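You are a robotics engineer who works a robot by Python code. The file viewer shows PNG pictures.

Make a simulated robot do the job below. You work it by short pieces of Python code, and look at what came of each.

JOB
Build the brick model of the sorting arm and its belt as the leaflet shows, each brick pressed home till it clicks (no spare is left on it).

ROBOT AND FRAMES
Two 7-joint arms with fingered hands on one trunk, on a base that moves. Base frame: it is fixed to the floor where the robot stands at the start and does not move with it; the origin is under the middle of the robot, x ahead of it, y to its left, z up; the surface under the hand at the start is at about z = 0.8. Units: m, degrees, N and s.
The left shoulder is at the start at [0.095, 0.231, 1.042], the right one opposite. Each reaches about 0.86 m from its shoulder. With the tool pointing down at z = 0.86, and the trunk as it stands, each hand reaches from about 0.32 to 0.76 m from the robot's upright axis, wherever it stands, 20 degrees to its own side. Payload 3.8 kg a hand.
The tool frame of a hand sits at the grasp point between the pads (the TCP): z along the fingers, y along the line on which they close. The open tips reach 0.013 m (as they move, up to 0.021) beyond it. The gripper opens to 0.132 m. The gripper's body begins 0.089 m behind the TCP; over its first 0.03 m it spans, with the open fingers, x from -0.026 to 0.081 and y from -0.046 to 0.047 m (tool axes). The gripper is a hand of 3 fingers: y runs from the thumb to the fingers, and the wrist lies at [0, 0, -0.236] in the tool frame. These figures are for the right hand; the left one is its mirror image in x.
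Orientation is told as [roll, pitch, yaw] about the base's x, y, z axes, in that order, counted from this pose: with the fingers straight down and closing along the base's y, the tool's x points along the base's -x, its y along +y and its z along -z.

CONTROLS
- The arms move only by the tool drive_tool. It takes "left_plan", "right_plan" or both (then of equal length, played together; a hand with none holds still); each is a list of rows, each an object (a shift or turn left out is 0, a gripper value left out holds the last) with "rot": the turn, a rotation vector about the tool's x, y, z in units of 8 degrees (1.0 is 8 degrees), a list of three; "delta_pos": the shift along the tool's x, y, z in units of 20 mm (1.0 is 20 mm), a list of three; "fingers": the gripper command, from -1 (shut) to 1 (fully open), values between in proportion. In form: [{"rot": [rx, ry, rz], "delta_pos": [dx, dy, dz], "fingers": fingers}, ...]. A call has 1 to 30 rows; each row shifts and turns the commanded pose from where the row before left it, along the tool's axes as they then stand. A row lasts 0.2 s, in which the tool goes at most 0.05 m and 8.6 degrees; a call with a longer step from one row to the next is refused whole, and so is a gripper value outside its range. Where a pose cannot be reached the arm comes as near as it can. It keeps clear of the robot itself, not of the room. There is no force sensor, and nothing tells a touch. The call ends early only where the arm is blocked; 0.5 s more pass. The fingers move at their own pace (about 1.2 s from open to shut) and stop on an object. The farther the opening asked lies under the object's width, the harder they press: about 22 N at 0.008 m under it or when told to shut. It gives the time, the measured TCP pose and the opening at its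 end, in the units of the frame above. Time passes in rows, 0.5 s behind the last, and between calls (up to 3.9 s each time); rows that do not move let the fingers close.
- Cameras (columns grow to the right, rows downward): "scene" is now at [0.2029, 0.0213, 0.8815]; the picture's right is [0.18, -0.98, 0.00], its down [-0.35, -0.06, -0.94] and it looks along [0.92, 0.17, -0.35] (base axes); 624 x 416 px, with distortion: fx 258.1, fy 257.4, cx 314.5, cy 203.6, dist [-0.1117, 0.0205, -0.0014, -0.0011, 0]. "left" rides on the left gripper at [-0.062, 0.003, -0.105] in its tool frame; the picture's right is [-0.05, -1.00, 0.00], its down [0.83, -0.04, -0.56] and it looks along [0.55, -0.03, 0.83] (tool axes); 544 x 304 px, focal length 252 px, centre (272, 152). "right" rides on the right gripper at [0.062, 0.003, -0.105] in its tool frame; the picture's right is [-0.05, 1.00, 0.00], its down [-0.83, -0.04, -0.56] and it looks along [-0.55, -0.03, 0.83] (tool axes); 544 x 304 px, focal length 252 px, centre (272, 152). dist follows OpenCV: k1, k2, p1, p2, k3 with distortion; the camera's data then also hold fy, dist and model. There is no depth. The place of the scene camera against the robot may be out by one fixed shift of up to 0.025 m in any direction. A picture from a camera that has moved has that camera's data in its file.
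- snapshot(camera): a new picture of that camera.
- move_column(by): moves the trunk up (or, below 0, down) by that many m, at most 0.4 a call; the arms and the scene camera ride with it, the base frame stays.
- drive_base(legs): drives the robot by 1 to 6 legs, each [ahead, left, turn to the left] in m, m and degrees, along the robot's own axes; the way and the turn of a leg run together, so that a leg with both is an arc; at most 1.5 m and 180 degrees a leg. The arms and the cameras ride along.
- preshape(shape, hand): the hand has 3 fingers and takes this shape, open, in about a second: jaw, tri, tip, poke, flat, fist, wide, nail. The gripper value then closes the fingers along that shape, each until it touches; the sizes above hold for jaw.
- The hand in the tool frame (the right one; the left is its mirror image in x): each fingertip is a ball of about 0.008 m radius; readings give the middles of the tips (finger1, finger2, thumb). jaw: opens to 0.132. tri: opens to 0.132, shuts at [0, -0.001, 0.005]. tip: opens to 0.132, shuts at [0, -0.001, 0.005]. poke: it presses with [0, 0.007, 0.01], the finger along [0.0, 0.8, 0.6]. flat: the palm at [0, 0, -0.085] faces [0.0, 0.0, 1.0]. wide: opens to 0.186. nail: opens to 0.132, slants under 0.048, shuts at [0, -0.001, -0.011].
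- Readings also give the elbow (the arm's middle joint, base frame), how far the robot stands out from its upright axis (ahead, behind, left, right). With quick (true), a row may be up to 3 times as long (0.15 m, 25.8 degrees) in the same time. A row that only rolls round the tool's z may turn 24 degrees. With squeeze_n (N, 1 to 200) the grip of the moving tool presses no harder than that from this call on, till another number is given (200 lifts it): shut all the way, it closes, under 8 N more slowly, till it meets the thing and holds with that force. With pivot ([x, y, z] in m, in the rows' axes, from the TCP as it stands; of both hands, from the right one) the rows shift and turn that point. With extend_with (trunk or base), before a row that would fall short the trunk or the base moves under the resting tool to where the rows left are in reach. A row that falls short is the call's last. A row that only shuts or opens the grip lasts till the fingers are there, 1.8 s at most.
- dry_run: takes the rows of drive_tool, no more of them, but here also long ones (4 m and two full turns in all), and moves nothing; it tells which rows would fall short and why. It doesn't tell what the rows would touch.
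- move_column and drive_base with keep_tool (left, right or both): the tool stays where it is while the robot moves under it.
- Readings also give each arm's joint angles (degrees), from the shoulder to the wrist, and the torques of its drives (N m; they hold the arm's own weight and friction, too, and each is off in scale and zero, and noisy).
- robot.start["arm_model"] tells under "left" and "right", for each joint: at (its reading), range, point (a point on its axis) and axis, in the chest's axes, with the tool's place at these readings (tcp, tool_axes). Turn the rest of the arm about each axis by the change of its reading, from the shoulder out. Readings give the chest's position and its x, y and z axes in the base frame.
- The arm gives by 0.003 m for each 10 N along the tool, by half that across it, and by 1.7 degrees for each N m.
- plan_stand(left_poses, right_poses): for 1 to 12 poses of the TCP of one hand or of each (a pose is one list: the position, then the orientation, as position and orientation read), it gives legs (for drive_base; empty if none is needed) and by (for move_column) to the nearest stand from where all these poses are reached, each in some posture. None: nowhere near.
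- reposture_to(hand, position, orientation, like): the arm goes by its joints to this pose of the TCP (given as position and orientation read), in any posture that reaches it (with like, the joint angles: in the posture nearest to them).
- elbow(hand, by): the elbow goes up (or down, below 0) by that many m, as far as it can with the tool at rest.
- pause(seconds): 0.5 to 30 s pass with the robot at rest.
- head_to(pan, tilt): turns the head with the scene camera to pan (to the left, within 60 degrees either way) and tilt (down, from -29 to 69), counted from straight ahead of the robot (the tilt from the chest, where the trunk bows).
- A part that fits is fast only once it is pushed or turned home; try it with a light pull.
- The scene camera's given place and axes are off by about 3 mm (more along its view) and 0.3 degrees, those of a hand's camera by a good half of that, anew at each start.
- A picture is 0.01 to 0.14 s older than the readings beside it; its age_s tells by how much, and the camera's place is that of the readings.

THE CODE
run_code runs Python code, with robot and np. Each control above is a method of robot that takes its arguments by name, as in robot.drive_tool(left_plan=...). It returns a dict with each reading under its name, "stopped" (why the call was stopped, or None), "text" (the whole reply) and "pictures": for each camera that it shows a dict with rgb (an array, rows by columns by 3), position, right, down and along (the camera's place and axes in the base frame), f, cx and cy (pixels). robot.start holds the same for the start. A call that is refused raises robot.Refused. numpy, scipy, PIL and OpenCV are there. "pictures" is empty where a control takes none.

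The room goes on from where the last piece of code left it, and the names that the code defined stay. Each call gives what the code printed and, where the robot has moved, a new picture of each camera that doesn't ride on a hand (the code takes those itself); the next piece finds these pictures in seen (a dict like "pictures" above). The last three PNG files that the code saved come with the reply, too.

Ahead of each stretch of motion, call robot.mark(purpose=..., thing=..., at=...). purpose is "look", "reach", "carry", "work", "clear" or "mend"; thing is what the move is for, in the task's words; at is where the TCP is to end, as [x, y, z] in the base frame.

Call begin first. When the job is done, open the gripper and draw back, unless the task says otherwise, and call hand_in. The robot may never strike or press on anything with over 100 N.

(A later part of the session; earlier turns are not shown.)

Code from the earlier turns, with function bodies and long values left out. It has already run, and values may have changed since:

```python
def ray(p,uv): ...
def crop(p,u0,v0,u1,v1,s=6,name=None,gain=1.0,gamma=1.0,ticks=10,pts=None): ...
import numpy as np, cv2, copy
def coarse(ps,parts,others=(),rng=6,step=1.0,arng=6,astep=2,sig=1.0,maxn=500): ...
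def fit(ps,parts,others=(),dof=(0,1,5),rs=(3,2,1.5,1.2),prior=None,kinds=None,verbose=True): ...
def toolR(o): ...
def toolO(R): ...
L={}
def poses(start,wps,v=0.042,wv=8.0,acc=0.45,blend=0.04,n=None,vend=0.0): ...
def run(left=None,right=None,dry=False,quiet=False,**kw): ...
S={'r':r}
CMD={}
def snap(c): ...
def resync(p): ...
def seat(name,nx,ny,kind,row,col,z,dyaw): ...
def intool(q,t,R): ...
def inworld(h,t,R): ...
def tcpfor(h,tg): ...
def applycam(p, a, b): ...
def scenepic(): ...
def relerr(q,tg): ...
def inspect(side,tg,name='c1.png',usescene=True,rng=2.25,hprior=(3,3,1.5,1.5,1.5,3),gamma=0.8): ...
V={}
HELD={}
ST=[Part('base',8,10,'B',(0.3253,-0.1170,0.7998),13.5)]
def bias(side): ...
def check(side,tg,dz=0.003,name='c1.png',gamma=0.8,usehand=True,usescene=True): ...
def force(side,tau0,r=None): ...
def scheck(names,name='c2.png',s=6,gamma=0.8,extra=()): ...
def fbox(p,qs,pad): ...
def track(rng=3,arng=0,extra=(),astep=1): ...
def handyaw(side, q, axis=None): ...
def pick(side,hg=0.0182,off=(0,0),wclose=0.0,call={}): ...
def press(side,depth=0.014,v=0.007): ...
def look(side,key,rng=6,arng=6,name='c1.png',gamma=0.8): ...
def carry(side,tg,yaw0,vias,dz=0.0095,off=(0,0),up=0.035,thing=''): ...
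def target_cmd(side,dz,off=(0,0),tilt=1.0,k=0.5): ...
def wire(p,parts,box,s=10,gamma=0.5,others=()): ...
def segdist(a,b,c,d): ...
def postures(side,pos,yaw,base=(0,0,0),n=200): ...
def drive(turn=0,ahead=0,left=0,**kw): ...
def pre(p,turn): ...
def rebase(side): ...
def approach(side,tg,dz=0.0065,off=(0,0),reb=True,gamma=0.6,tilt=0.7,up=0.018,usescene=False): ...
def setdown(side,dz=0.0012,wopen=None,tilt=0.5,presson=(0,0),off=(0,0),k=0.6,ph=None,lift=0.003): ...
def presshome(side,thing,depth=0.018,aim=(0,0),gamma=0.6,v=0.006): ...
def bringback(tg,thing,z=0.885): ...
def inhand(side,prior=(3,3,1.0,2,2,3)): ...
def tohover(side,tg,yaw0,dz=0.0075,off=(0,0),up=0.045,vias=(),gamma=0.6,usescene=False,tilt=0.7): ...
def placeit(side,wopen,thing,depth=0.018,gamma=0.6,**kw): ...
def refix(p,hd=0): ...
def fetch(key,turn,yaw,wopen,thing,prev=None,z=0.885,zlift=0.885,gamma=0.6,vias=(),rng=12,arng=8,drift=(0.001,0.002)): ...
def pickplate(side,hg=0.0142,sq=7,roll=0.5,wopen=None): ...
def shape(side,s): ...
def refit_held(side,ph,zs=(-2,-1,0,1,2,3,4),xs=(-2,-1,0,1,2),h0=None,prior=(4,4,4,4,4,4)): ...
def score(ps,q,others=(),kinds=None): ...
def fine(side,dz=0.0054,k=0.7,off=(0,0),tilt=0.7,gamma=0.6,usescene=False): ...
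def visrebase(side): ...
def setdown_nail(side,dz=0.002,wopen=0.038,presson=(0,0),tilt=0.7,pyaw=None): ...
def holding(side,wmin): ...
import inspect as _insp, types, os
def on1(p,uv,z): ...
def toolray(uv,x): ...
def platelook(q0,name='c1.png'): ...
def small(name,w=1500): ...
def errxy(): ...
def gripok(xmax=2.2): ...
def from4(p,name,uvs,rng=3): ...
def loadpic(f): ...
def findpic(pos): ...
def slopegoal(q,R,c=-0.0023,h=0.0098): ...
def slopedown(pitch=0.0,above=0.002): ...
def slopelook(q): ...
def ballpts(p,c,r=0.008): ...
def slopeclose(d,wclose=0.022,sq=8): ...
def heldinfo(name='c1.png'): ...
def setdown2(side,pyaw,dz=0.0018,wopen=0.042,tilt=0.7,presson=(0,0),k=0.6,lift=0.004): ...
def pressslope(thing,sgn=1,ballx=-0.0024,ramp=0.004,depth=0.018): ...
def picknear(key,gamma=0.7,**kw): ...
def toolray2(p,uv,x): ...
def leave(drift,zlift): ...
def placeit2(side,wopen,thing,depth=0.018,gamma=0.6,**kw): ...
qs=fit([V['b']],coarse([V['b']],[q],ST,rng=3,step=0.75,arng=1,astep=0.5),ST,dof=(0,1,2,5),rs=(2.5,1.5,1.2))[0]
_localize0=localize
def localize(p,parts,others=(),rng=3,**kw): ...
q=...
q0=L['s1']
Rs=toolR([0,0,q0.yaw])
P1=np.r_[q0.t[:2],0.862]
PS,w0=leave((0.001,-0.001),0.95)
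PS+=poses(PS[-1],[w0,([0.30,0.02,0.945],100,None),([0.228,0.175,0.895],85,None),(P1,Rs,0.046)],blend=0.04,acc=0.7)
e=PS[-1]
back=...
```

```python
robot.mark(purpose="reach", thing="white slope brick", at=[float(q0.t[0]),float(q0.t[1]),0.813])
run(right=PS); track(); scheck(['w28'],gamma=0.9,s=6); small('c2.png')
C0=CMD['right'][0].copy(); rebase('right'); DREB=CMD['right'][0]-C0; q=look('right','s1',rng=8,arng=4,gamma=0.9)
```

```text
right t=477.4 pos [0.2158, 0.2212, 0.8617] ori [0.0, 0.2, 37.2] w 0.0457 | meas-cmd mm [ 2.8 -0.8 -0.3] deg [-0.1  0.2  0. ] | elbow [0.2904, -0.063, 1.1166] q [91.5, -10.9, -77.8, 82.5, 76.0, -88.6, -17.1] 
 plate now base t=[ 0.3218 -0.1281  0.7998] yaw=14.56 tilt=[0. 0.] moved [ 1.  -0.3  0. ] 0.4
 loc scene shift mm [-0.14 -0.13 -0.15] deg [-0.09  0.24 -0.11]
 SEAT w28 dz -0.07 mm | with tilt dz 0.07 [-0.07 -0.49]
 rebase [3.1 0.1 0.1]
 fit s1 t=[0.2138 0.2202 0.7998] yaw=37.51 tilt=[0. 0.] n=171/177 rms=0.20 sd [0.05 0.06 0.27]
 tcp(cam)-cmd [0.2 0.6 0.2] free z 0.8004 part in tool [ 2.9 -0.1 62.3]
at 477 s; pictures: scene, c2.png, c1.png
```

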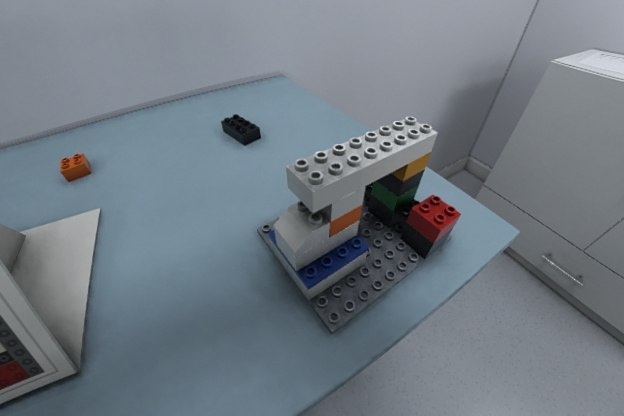

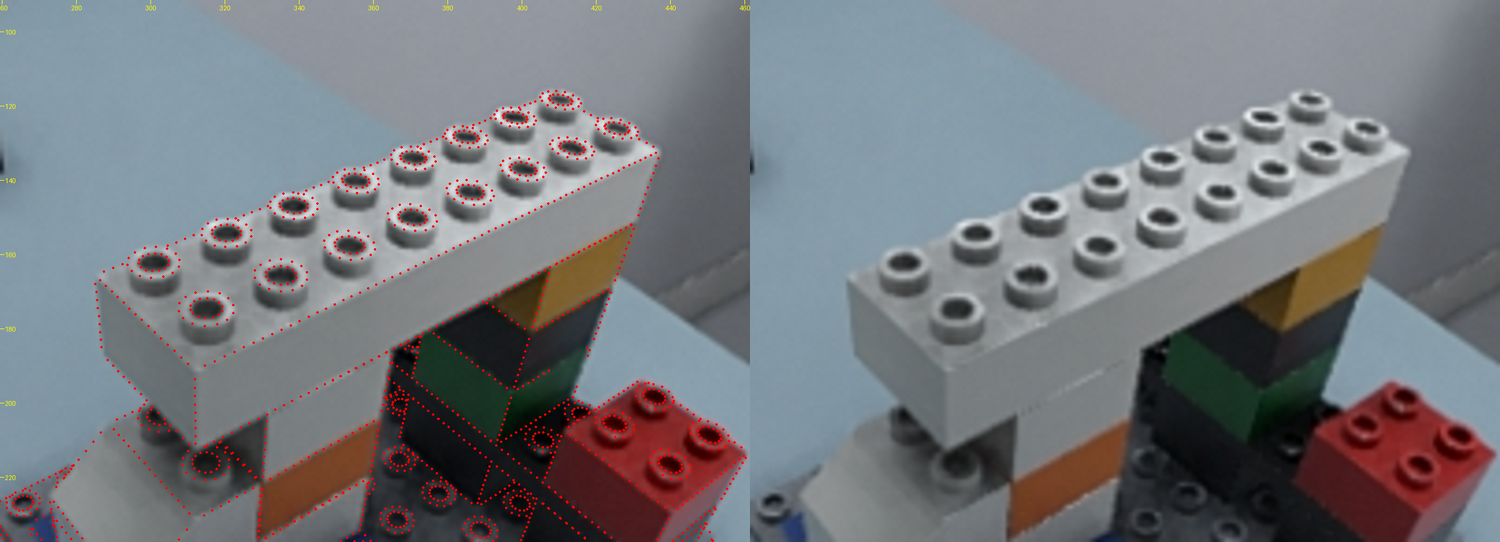

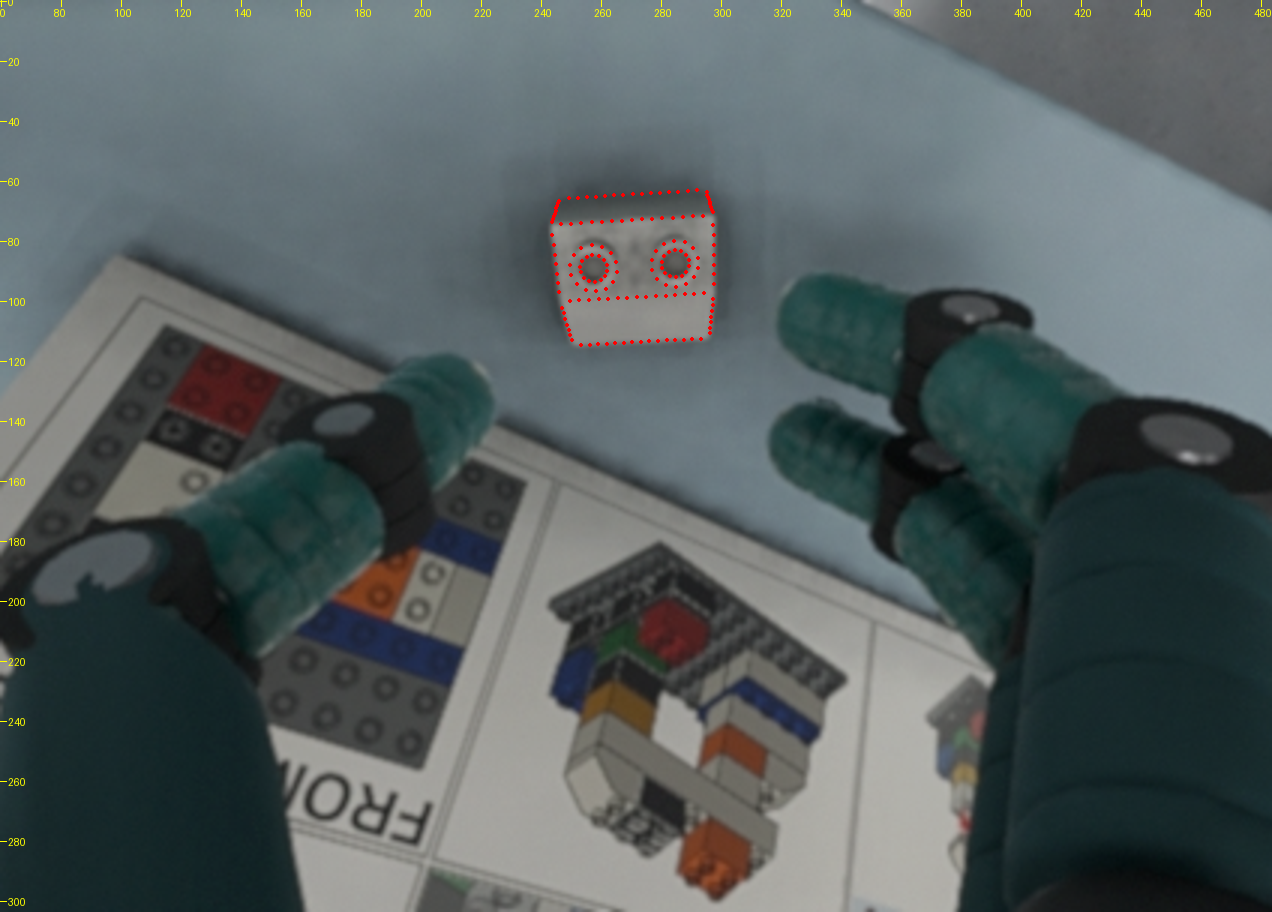

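```python
c=CMD['right']; R2=toolR([0,0,toolO(c[1])[2]+(q.yaw-toolO(V['lR'])[2])]); goal=slopegoal(q,R2,c=-0.0012,h=0.0102)
ps_=poses(c,[(goal+[0,0,0.025],R2,None),(goal+[0,0,0.002],R2,None)],v=0.022,blend=0.012)+[(goal,R2,c[2])]
V['T0']=np.array(S['r']['right_joint torques']); run(right=ps_); slopelook(q); print(S['r']['right_fingertips'])
```

```text
right t=478.9 pos [0.214, 0.2186, 0.8156] ori [0.0, 0.2, 37.3] w 0.0457 | meas-cmd mm [ 1.  -0.6  0.6] deg [-0.1  0.2 -0.2] | elbow [0.2837, -0.0696, 1.0922] q [87.1, -11.9, -83.0, 80.3, 72.6, -84.4, -18.1] 
 fit s1 t=[0.2134 0.2203 0.799 ] yaw=37.47 tilt=[0. 0.] n=167/178 rms=0.24 sd [0.11 0.08 0.22 0.23]
tips in part frame (table z) [[-12.9, 29.1, 8.2], [11.5, 28.8, 9.0], [-0.9, -32.5, 9.5]]
tips in part frame (free z) [[-13.3, 29.1, 9.0], [11.1, 28.8, 9.8], [-1.4, -32.5, 10.3]]
tcp-cmd [-0.4 -0.1 -1.5] [ 1.4 -0.5  0.6] yaw diff 0.14
[[0.0121, 0.0295, 0.0056], [-0.0123, 0.0293, 0.0047], [0.0, -0.032, 0.0042]]
at 479 s; pictures: scene, c1.png
```

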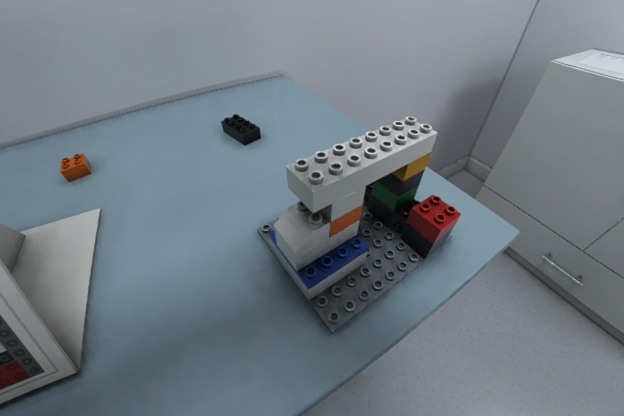

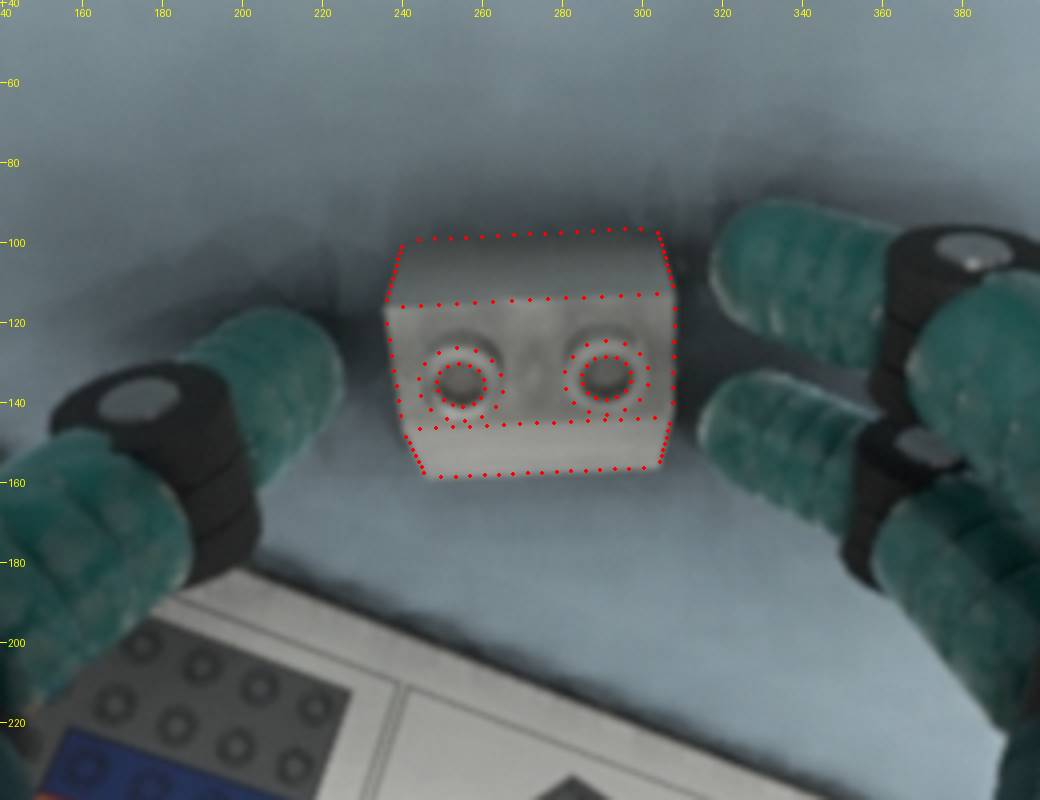

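```python
slopeclose([0.0,0.001,-0.0022])
h=HELD['right']
if -0.0021<h.t[0]<0.0001 and h.t[2]<0.0139:
    c=CMD['right']; CMD['right']=(c[0]-DREB*np.array([0.5,1,1]),c[1],c[2]); c=CMD['right']
    tg=seat('s1',2,2,'s',3.5,7.5,0.1024,-90); robot.mark(purpose="carry", thing="white slope brick", at=[float(x) for x in tg.t+[0,0,0.016]])
    run(right=[(c[0]+np.array(d),c[1],c[2]) for d in ([0,0,0.002],[0,0,0.006],[0.001,-0.001,0.011],[0.001,-0.002,0.014])]); holding('right',0.027); heldinfo('c3.png')
```

```text
right t=480.0 pos [0.2132, 0.2189, 0.8147] ori [0.1, 0.2, 37.3] w 0.0321 | meas-cmd mm [ 0.8 -1.1  1.9] deg [-0.   0.2 -0.2] | elbow [0.2837, -0.0696, 1.0922] q [86.9, -11.9, -83.2, 80.2, 72.5, -84.2, -18.1] 
 fit s1 t=[0.2132 0.2198 0.7994] yaw=37.37 tilt=[-0.3   0.06] n=146/158 rms=0.25 sd [0.18 0.1  0.27 0.19 0.19 0.3 ]
tips in part frame [[-13.2, 23.2, 9.6], [10.5, 23.2, 9.3], [-1.0, -21.5, 9.6]] [-0.7  1.5  1.3] [[0.0118, 0.0228, 0.0035], [-0.0119, 0.0229, 0.0036], [-0.0005, -0.0219, 0.0032]]
 held [-1.52 -0.41 12.88] [0.42 0.32] 179.90806591984486
right t=481.3 pos [0.2128, 0.217, 0.827] ori [0.0, 0.2, 37.3] w 0.0302 | meas-cmd mm [ 0.9 -1.   0.3] deg [-0.1  0.2 -0.2] | elbow [0.2877, -0.0693, 1.0957] q [88.0, -11.2, -81.7, 81.7, 73.3, -85.7, -17.5] 
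 in hand [-1.48 -0.56 13.42] tilt [0.3  0.13]
 yaw 179.99 tips in part [[-13.5, 22.5, 8.8], [10.6, 23.1, 8.4], [-1.9, -22.0, 9.0]]
at 481 s; pictures: scene, c1.png, c3.png
```

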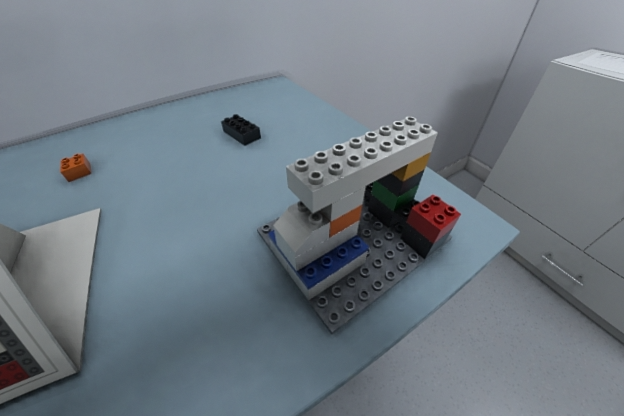

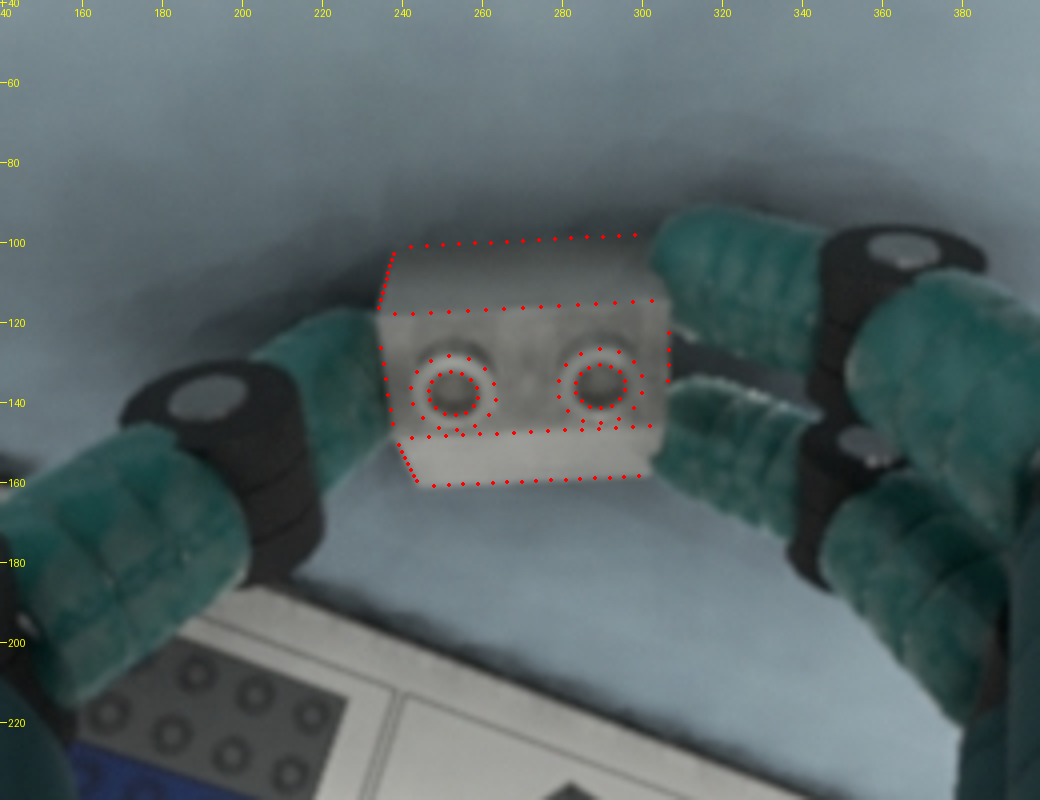

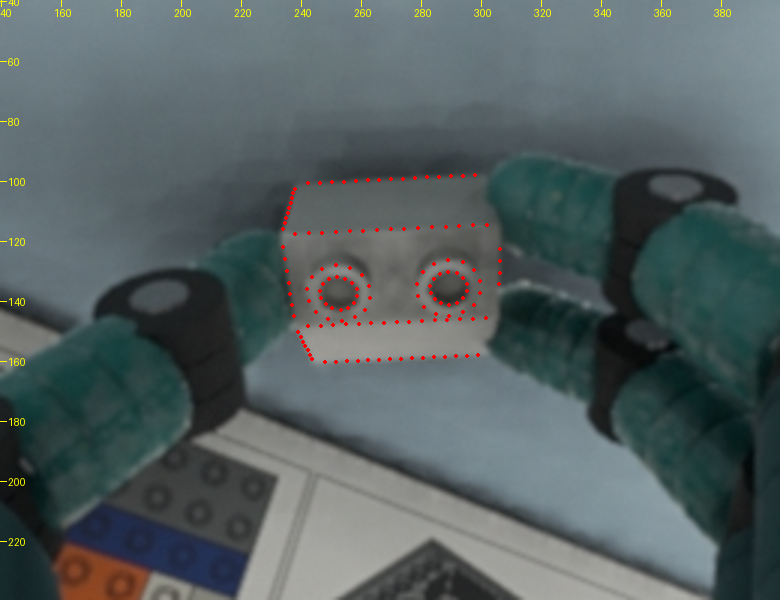

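```python
vias=[([0.222,0.198,0.872],-5,None),([0.24,0.13,0.918],-66,None),([0.302,0.0,0.952],-76,None)]
r_=run(right=poses(CMD['right'],vias+[(tg.t+[0,0,0.044],-75.5,None),(tg.t+[0,0,0.02],None,None)]),dry=True)
if 'every row' in r_['text']:
    q=tohover('right',tg,-76,dz=0.0072,up=0.03,vias=vias,usescene=True,gamma=0.9,tilt=0.8); holding('right',0.026); small('c1.png')
```

```text
dry N=24: every row is in reach
right fingertips at the last pose, as now bent (base frame): [[0.353, -0.158, 0.924], [0.359, -0.181, 0.924], [0.313, -0.18, 0.925]]
 in hand [-1.5  -0.57 13.5 ] tilt [0.27 0.16]
right t=486.7 pos [0.3338, -0.1724, 0.9297] ori [0.0, -0.2, -75.5] w 0.0295 | meas-cmd mm [-0.4  0.6  0.4] deg [-0.4  0.   0. ] | elbow [0.2594, -0.4615, 1.1568] q [72.2, 62.5, -60.6, 129.6, 85.1, -92.4, 66.1] 
 loc right shift mm [0.12 0.86 1.22] deg [ 0.17  0.1  -0.07]
 hand only: err v,w,z mm [ 0.71 -1.84  7.62] deg [-0.34  0.19  0.11]
 loc scene shift mm [ 0.07 -0.12 -0.17] deg [-0.08  0.14 -0.08]
 fit s1 t=[ 0.3349 -0.1763  0.9155] yaw=-75.48 tilt=[0.42 0.4 ] n=249/265 rms=0.30 sd [0.11 0.09 0.11 0.2  0.31 0.26]
 both     : err v,w,z mm [ 0.57 -2.03  7.27] deg [-0.28  0.5  -0.04]
 in hand [-1.63 -0.34 13.97] change [-0.13  0.23  0.48] [0.38 0.18 0.13]
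 tcp(vis)-cmd [ 0.6  -1.65  0.13] [-0.41 -0.01  0.09]
at 487 s; pictures: scene, c1.png
```

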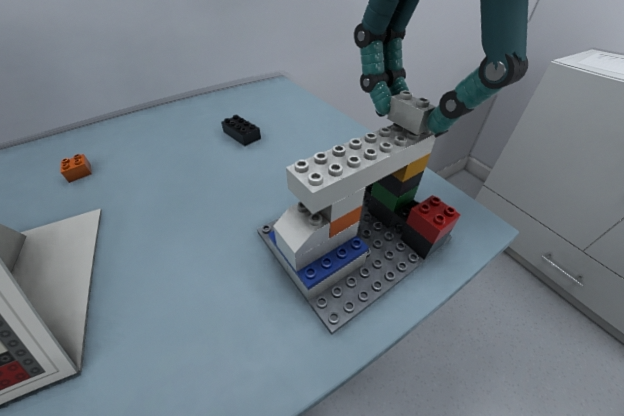

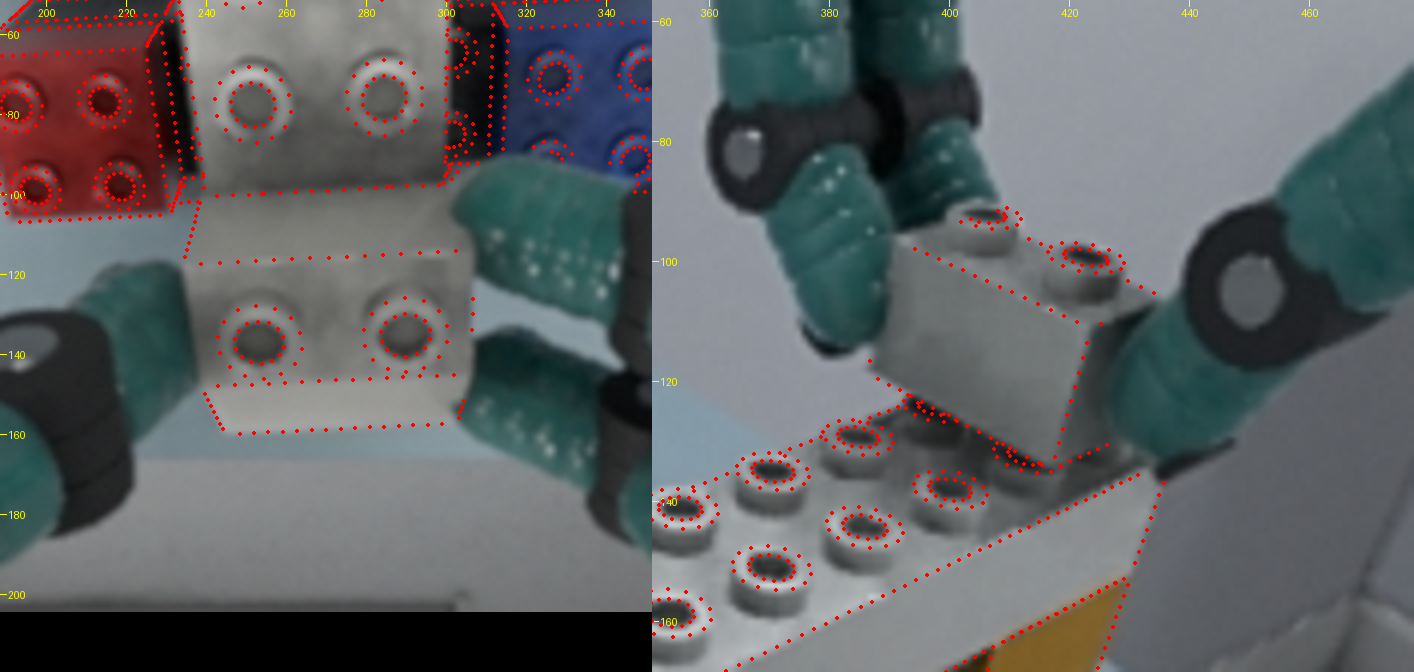

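```python
q=fine('right',dz=0.0056,k=0.85,usescene=True,gamma=0.9)
if errxy()<0.95:
    visrebase('right'); ps_=setdown2('right',ST[0].yaw,presson=(0,0.0032)); i=[k for k,p in enumerate(ps_) if abs(p[2]-0.042)<1e-9][0]
    run(right=ps_[:i+1]); run(right=ps_[i+1:],squeeze_n=200)
    q=check('right',V['tg'],gamma=0.9); print(S['r']['right_fingertips'])
small('c1.png')
```

```text
right t=487.3 pos [0.3344, -0.1726, 0.9266] ori [0.2, 0.3, -75.5] w 0.0295 | meas-cmd mm [ 1.2 -1.1 -1.1] deg [-0.2  0.2 -0. ] | elbow [0.2538, -0.4635, 1.1574] q [71.8, 62.8, -60.6, 129.9, 84.7, -91.8, 66.1] 
 loc right shift mm [1.37 1.37 1.14] deg [ 0.16  0.05 -0.  ]
 hand only: err v,w,z mm [ 0.19 -1.37  5.4 ] deg [ 0.15  0.23 -0.19]
 loc scene shift mm [ 0.02 -0.06 -0.18] deg [-0.07  0.15 -0.09]
 fit s1 t=[ 0.3344 -0.1757  0.9137] yaw=-75.70 tilt=[ 0.17 -0.11] n=249/266 rms=0.30 sd [0.11 0.09 0.11 0.2  0.31 0.27]
 both     : err v,w,z mm [ 0.22 -1.33  5.45] deg [ 0.15  0.14 -0.26]
 in hand [-1.65 -0.35 14.01] change [-0.02 -0.02  0.03] [-0.03  0.02  0.17]
 tcp(vis)-cmd [ 1.05 -2.66 -0.06] [-0.21  0.06 -0.01]
at 487 s; pictures: scene, c1.png
```

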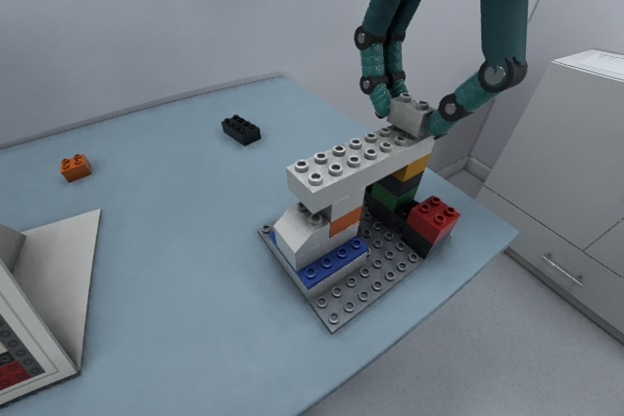

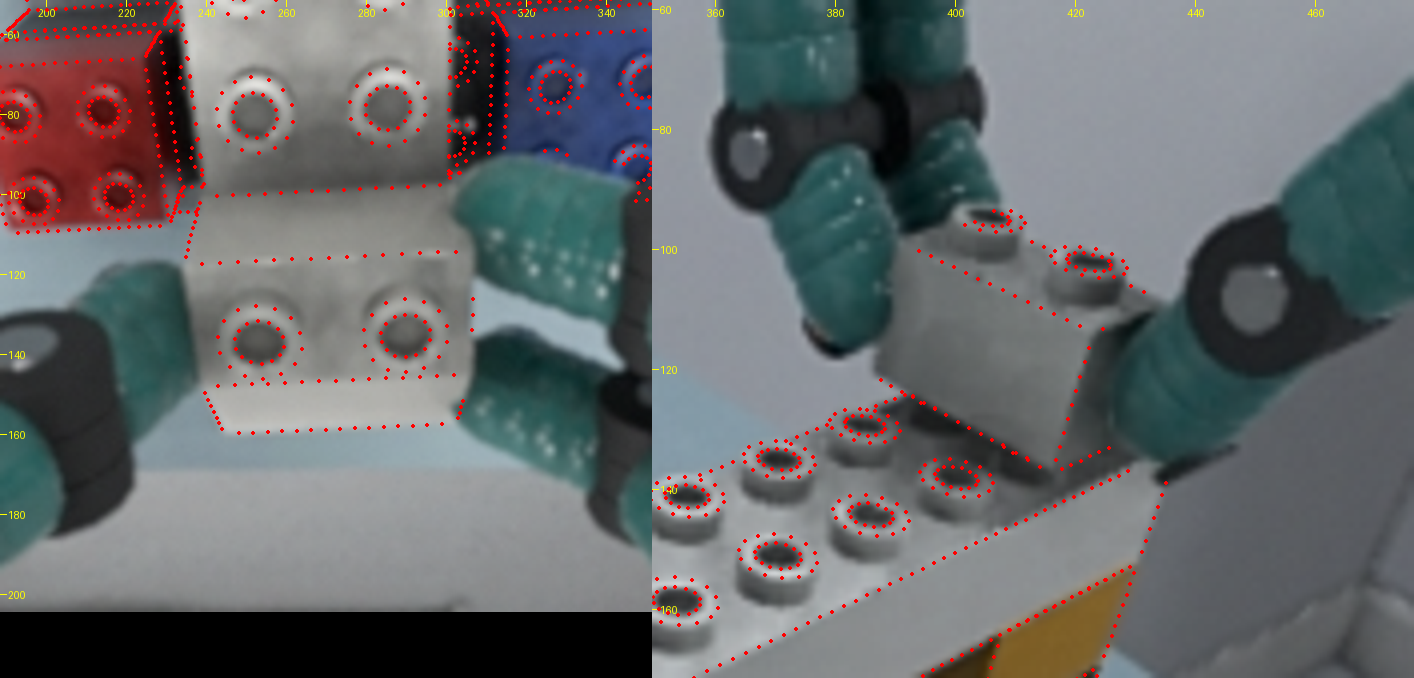

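```python
q=fine('right',dz=0.0055,k=1.0,usescene=True,gamma=0.9)
if errxy()<0.95:
    visrebase('right'); ps_=setdown2('right',ST[0].yaw,presson=(0,0.0032)); i=[k for k,p in enumerate(ps_) if abs(p[2]-0.042)<1e-9][0]
    run(right=ps_[:i+1]); run(right=ps_[i+1:],squeeze_n=200)
    q=check('right',V['tg'],gamma=0.9); print(S['r']['right_fingertips'])
small('c1.png')
```

```text
right t=487.8 pos [0.3338, -0.1707, 0.929] ori [0.2, 0.3, -75.5] w 0.0295 | meas-cmd mm [ 1.2 -0.5  1.2] deg [-0.1  0.4 -0.3] | elbow [0.2585, -0.4624, 1.1557] q [71.8, 62.5, -60.6, 130.0, 84.6, -91.9, 66.4] 
 loc right shift mm [0.53 1.76 1.44] deg [ 0.14  0.19 -0.09]
 hand only: err v,w,z mm [-0.09  0.28  5.29] deg [ 0.14  0.26 -0.19]
 loc scene shift mm [-0.   -0.17 -0.19] deg [-0.08  0.16 -0.1 ]
 fit s1 t=[ 0.3337 -0.1742  0.9136] yaw=-75.64 tilt=[ 0.26 -0.08] n=251/266 rms=0.30 sd [0.11 0.09 0.11 0.2  0.31 0.27]
 both     : err v,w,z mm [-0.07  0.33  5.38] deg [ 0.14  0.23 -0.2 ]
 in hand [-1.62 -0.4  13.96] change [ 0.03 -0.05 -0.04] [ 0.04 -0.02 -0.03]
 tcp(vis)-cmd [ 1.   -2.4  -0.21] [-0.14  0.23 -0.24]
right t=489.9 pos [0.3329, -0.1701, 0.9249] ori [0.6, 0.2, -75.1] w 0.0421 | meas-cmd mm [-1.   2.8  0.5] deg [-0.   0.1 -0.1] | elbow [0.2579, -0.4617, 1.1574] q [72.7, 62.8, -61.9, 130.7, 84.0, -91.1, 66.7] 
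right t=494.0 pos [0.3335, -0.1728, 0.9522] ori [-0.3, 0.1, 14.4] w 0.0 | meas-cmd mm [0.4 0.6 0.2] deg [-0.3  0.  -0.2] | elbow [0.2628, -0.4611, 1.1689] q [75.3, 63.4, -59.4, 130.5, 88.8, -93.8, -22.6] 
 CHECK s1 z0 3.5 err mm [ 0.02 -0.14  3.56] deg [-0.49  0.25  0.1 ] | tcp above seat [-0.1  2.7 43.3] tcp(vis)-cmd [-0.1  1.5 -0.5]
[[0.0119, 0.0034, 0.0034], [-0.013, 0.0026, 0.0047], [0.0007, -0.0023, 0.0025]]
at 494 s; pictures: scene, c1.png
```

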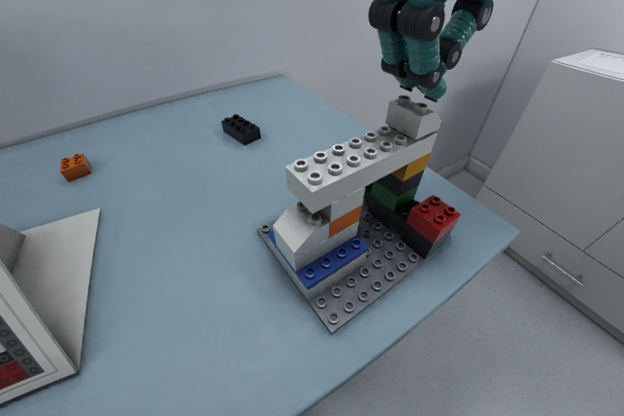

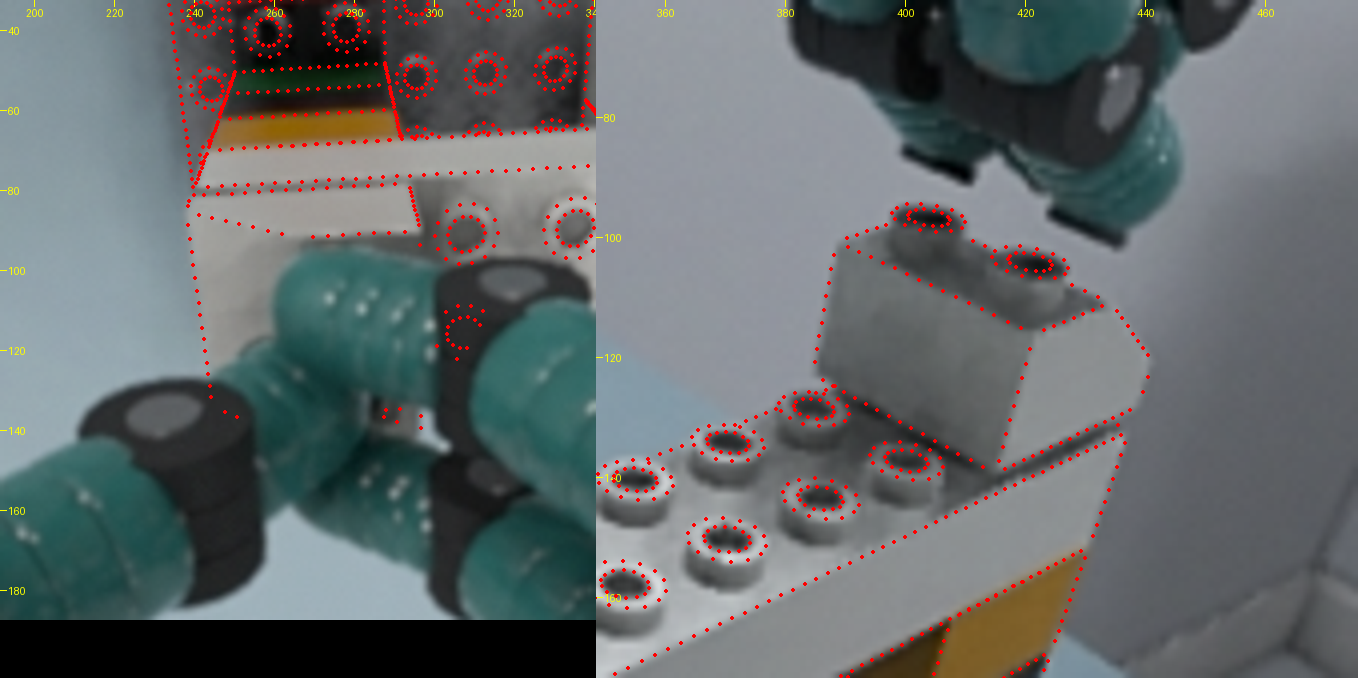

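```python
b=V['b']; t,R=V['t'],V['R']
for uv,x in (((430,99.5),0.012),((405.5,88.5),-0.012)):
    d=R.T@np.array(ray(b,np.array(uv,float))).reshape(3); o=R.T@(np.array(b['position'])-t); print(np.round((o+d*(x-o[0])/d[0])*1e3,1),np.round(d,2))
pts=np.vstack([ballpts(b,t+R@np.array(x),0.0085) for x in S['r']['right_fingertips'][:2]])
crop(b,385,60,460,125,14,'c1.png',1.0,0.7,10,pts=pts)
```

```text
[12.   1.8 11.9] [-0.47 -0.81  0.35]
[-12.    0.4  12.2] [-0.55 -0.77  0.33]
at 494 s; pictures: c1.png
```

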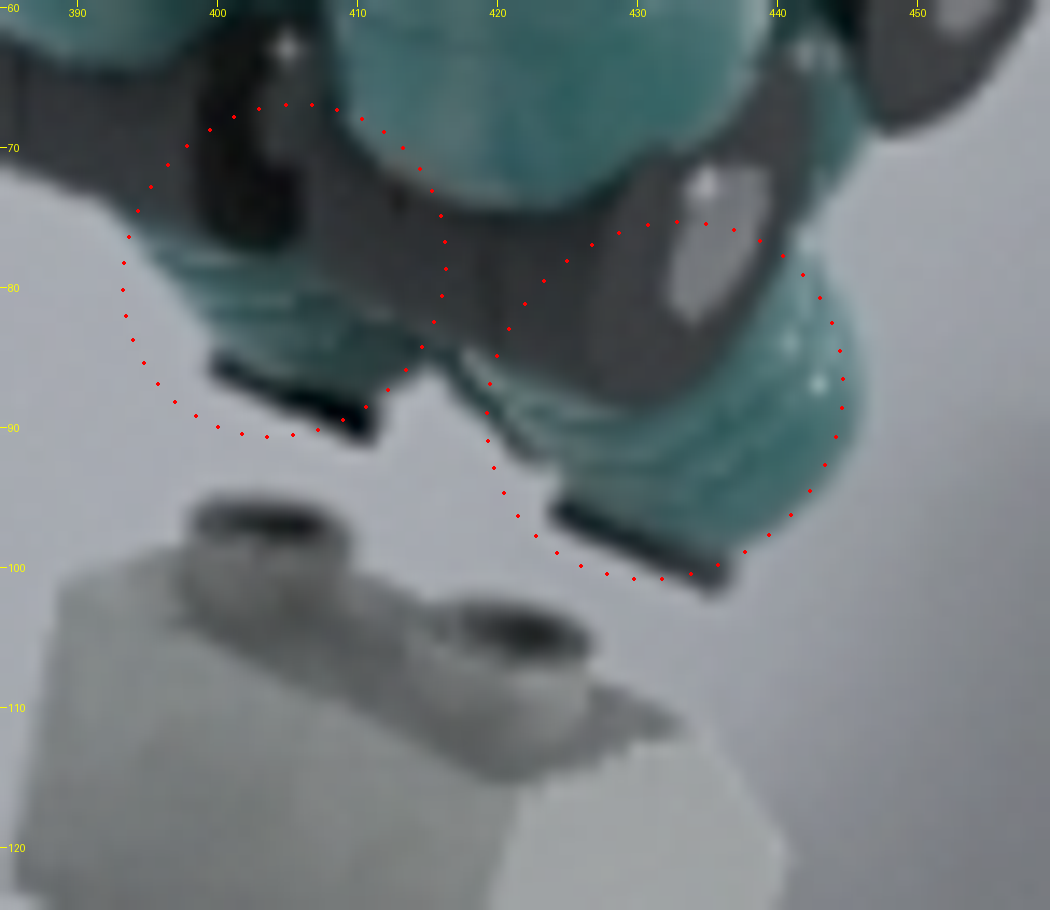

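```python
q=pressslope('white slope brick',ballx=-0.0065,ramp=0.0012,depth=0.0188); small('c1.png')
```

```text
recentre [-0.5  0.8 -0. ]
right t=496.0 pos [0.3329, -0.174, 0.9314] ori [0.1, 0.0, 14.8] w 0.0 | meas-cmd mm [-0.  -0.3  4.1] deg [0.1 0.  0.2] | elbow [0.2598, -0.4617, 1.1621] q [73.8, 63.5, -62.0, 130.1, 85.8, -91.1, -23.8] 
 force [ 1.9 -3.  11.1] [[0.0118, 0.0003, 0.0015], [-0.0123, -0.0012, 0.0026], [0.0007, -0.0023, 0.0025]]
 CHECK s1 z0 0.0 err mm [0.06 0.33 0.26] deg [-1.09 -0.48  0.09] | tcp above seat [ 1.7  2.  21. ] tcp(vis)-cmd [2.  1.6 2. ]
at 496 s; pictures: scene, c1.png
```

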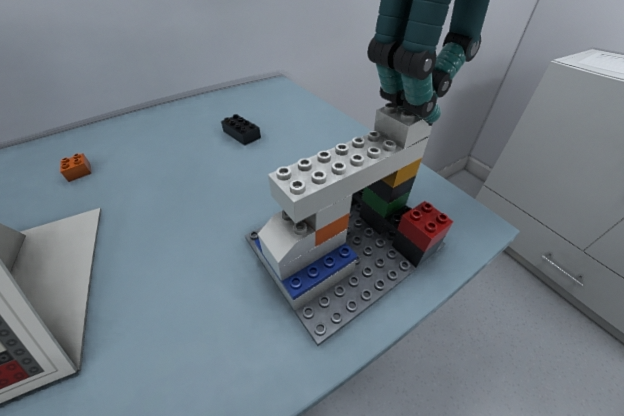

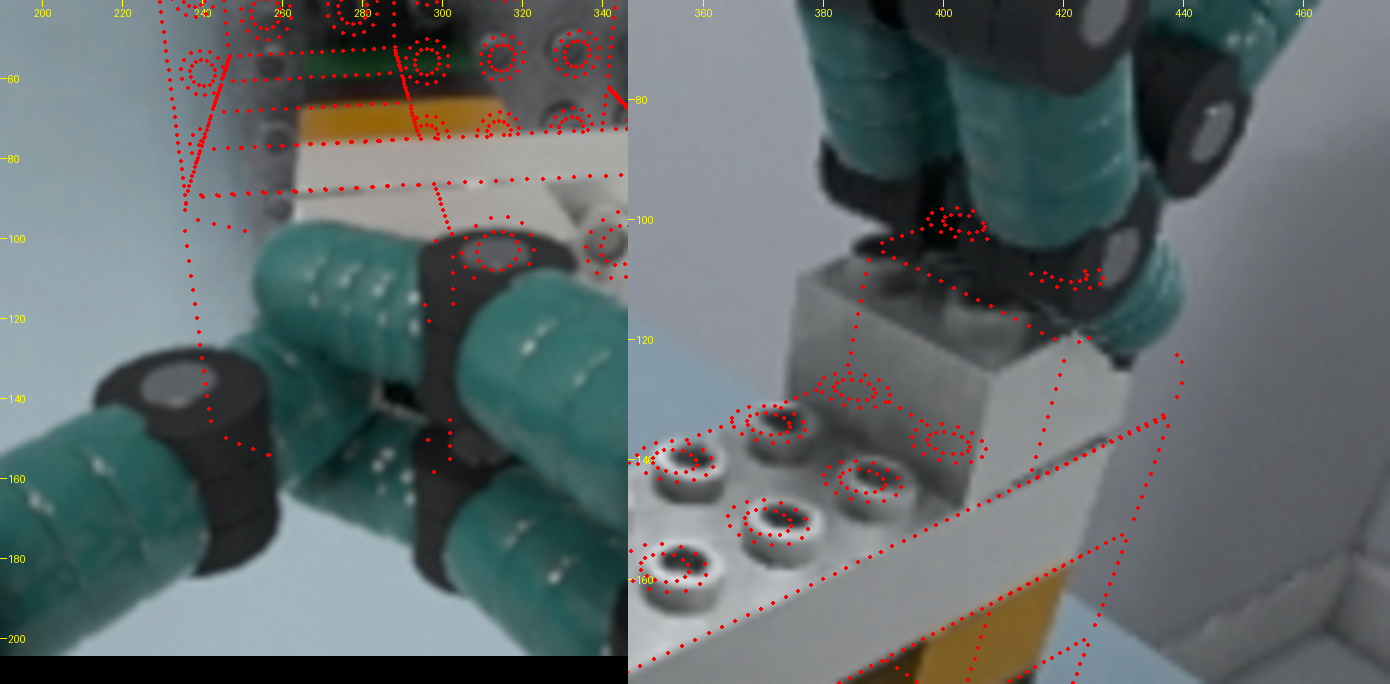

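```python
import inspect as _i2
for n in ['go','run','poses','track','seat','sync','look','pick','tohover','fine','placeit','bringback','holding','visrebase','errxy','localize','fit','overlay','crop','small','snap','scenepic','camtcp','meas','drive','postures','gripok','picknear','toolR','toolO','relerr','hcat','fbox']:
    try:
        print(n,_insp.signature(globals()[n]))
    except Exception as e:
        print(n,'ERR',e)
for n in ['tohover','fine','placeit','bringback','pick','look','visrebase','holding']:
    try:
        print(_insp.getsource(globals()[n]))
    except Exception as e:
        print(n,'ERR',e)
print(CMD['right'][0],toolO(CMD['right'][1]),CMD['right'][2])
print(S['r']['right_joint angles'])
for o in ST: print(o.name,np.round(o.t,4),o.h)
```

```text
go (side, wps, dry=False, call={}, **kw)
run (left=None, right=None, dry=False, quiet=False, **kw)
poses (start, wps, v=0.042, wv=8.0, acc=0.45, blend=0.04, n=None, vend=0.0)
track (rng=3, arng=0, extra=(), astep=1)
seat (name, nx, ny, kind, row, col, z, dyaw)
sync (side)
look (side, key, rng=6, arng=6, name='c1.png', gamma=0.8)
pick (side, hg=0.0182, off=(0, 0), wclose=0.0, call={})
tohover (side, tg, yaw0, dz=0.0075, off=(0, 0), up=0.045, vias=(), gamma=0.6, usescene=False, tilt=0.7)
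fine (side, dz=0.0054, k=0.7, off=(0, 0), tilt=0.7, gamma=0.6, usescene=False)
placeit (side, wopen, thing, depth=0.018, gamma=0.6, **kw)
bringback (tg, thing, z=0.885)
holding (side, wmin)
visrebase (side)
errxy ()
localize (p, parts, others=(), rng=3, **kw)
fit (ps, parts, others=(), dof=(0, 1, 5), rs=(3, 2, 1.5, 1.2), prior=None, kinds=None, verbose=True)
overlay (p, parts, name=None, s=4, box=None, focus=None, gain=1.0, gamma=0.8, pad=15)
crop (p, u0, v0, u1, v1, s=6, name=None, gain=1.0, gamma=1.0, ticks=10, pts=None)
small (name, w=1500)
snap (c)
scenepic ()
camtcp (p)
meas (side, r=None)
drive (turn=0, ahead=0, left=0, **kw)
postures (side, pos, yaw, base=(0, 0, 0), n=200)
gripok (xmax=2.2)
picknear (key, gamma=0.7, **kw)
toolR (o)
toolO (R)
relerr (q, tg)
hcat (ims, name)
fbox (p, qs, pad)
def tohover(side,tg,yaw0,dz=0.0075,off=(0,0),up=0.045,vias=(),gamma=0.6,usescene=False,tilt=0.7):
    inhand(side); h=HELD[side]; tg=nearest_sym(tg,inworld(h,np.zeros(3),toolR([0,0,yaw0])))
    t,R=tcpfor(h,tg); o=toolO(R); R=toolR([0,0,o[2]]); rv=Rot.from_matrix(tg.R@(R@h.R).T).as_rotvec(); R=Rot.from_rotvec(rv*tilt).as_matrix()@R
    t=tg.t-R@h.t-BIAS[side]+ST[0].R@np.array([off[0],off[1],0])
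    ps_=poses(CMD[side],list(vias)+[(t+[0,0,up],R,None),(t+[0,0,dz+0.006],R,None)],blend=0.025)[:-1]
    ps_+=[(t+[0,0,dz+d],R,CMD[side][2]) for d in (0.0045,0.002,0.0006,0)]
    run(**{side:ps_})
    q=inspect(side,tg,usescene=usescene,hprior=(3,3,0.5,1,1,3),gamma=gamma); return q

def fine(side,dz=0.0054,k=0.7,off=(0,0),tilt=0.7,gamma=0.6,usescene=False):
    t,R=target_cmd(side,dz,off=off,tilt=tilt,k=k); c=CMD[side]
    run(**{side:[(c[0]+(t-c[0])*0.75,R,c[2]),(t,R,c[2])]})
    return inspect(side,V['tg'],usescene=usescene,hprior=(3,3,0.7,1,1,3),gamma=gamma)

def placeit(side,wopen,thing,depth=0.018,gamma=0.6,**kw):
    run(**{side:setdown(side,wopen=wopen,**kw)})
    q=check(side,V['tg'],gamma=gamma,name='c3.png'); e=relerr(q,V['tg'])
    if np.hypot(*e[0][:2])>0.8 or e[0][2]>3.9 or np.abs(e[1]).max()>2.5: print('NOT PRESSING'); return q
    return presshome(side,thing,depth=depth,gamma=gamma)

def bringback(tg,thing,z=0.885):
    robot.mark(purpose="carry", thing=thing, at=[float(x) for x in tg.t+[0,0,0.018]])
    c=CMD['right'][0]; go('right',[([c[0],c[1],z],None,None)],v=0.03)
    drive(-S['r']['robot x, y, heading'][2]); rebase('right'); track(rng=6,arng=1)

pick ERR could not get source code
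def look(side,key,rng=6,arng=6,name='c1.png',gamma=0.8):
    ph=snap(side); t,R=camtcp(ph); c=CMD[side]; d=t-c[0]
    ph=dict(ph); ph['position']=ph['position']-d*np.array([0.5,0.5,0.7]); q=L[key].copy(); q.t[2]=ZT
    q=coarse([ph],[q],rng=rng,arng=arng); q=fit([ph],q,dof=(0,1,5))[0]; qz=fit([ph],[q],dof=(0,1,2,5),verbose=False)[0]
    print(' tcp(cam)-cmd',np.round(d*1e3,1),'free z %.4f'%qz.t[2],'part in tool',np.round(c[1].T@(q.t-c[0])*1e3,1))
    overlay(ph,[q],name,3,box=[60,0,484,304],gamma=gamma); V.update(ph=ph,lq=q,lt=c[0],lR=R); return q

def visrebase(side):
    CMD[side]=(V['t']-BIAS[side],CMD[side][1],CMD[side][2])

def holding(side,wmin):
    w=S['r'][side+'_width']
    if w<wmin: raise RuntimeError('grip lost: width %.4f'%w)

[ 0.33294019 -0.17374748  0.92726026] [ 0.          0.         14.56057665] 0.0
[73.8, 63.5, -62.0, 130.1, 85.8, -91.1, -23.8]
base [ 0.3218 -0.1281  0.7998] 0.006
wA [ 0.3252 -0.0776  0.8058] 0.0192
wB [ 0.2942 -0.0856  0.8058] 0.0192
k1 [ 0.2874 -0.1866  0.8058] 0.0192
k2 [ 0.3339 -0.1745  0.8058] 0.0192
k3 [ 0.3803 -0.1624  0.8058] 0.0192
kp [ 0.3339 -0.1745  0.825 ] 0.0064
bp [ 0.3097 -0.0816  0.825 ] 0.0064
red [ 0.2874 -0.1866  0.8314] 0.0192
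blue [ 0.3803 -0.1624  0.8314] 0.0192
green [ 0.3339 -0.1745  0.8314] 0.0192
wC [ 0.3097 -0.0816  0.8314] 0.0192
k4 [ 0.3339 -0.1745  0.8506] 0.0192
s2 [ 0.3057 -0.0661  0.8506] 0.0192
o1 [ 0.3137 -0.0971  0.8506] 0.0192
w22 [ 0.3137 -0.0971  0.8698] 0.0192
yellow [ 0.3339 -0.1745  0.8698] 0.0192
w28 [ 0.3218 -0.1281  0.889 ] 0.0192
at 496 s; pictures: none, as the robot has not moved
```

```python
from PIL import Image
ph=snap('right'); ps=scenepic()
Image.fromarray(ps['rgb'] if isinstance(ps,dict) else ps.rgb).resize((1248,832),Image.LANCZOS).save('a1.png')
Image.fromarray(ph['rgb'] if isinstance(ph,dict) else ph.rgb).resize((1088,608),Image.LANCZOS).save('a2.png')
```

```text
at 496 s; pictures: a1.png, a2.png
```

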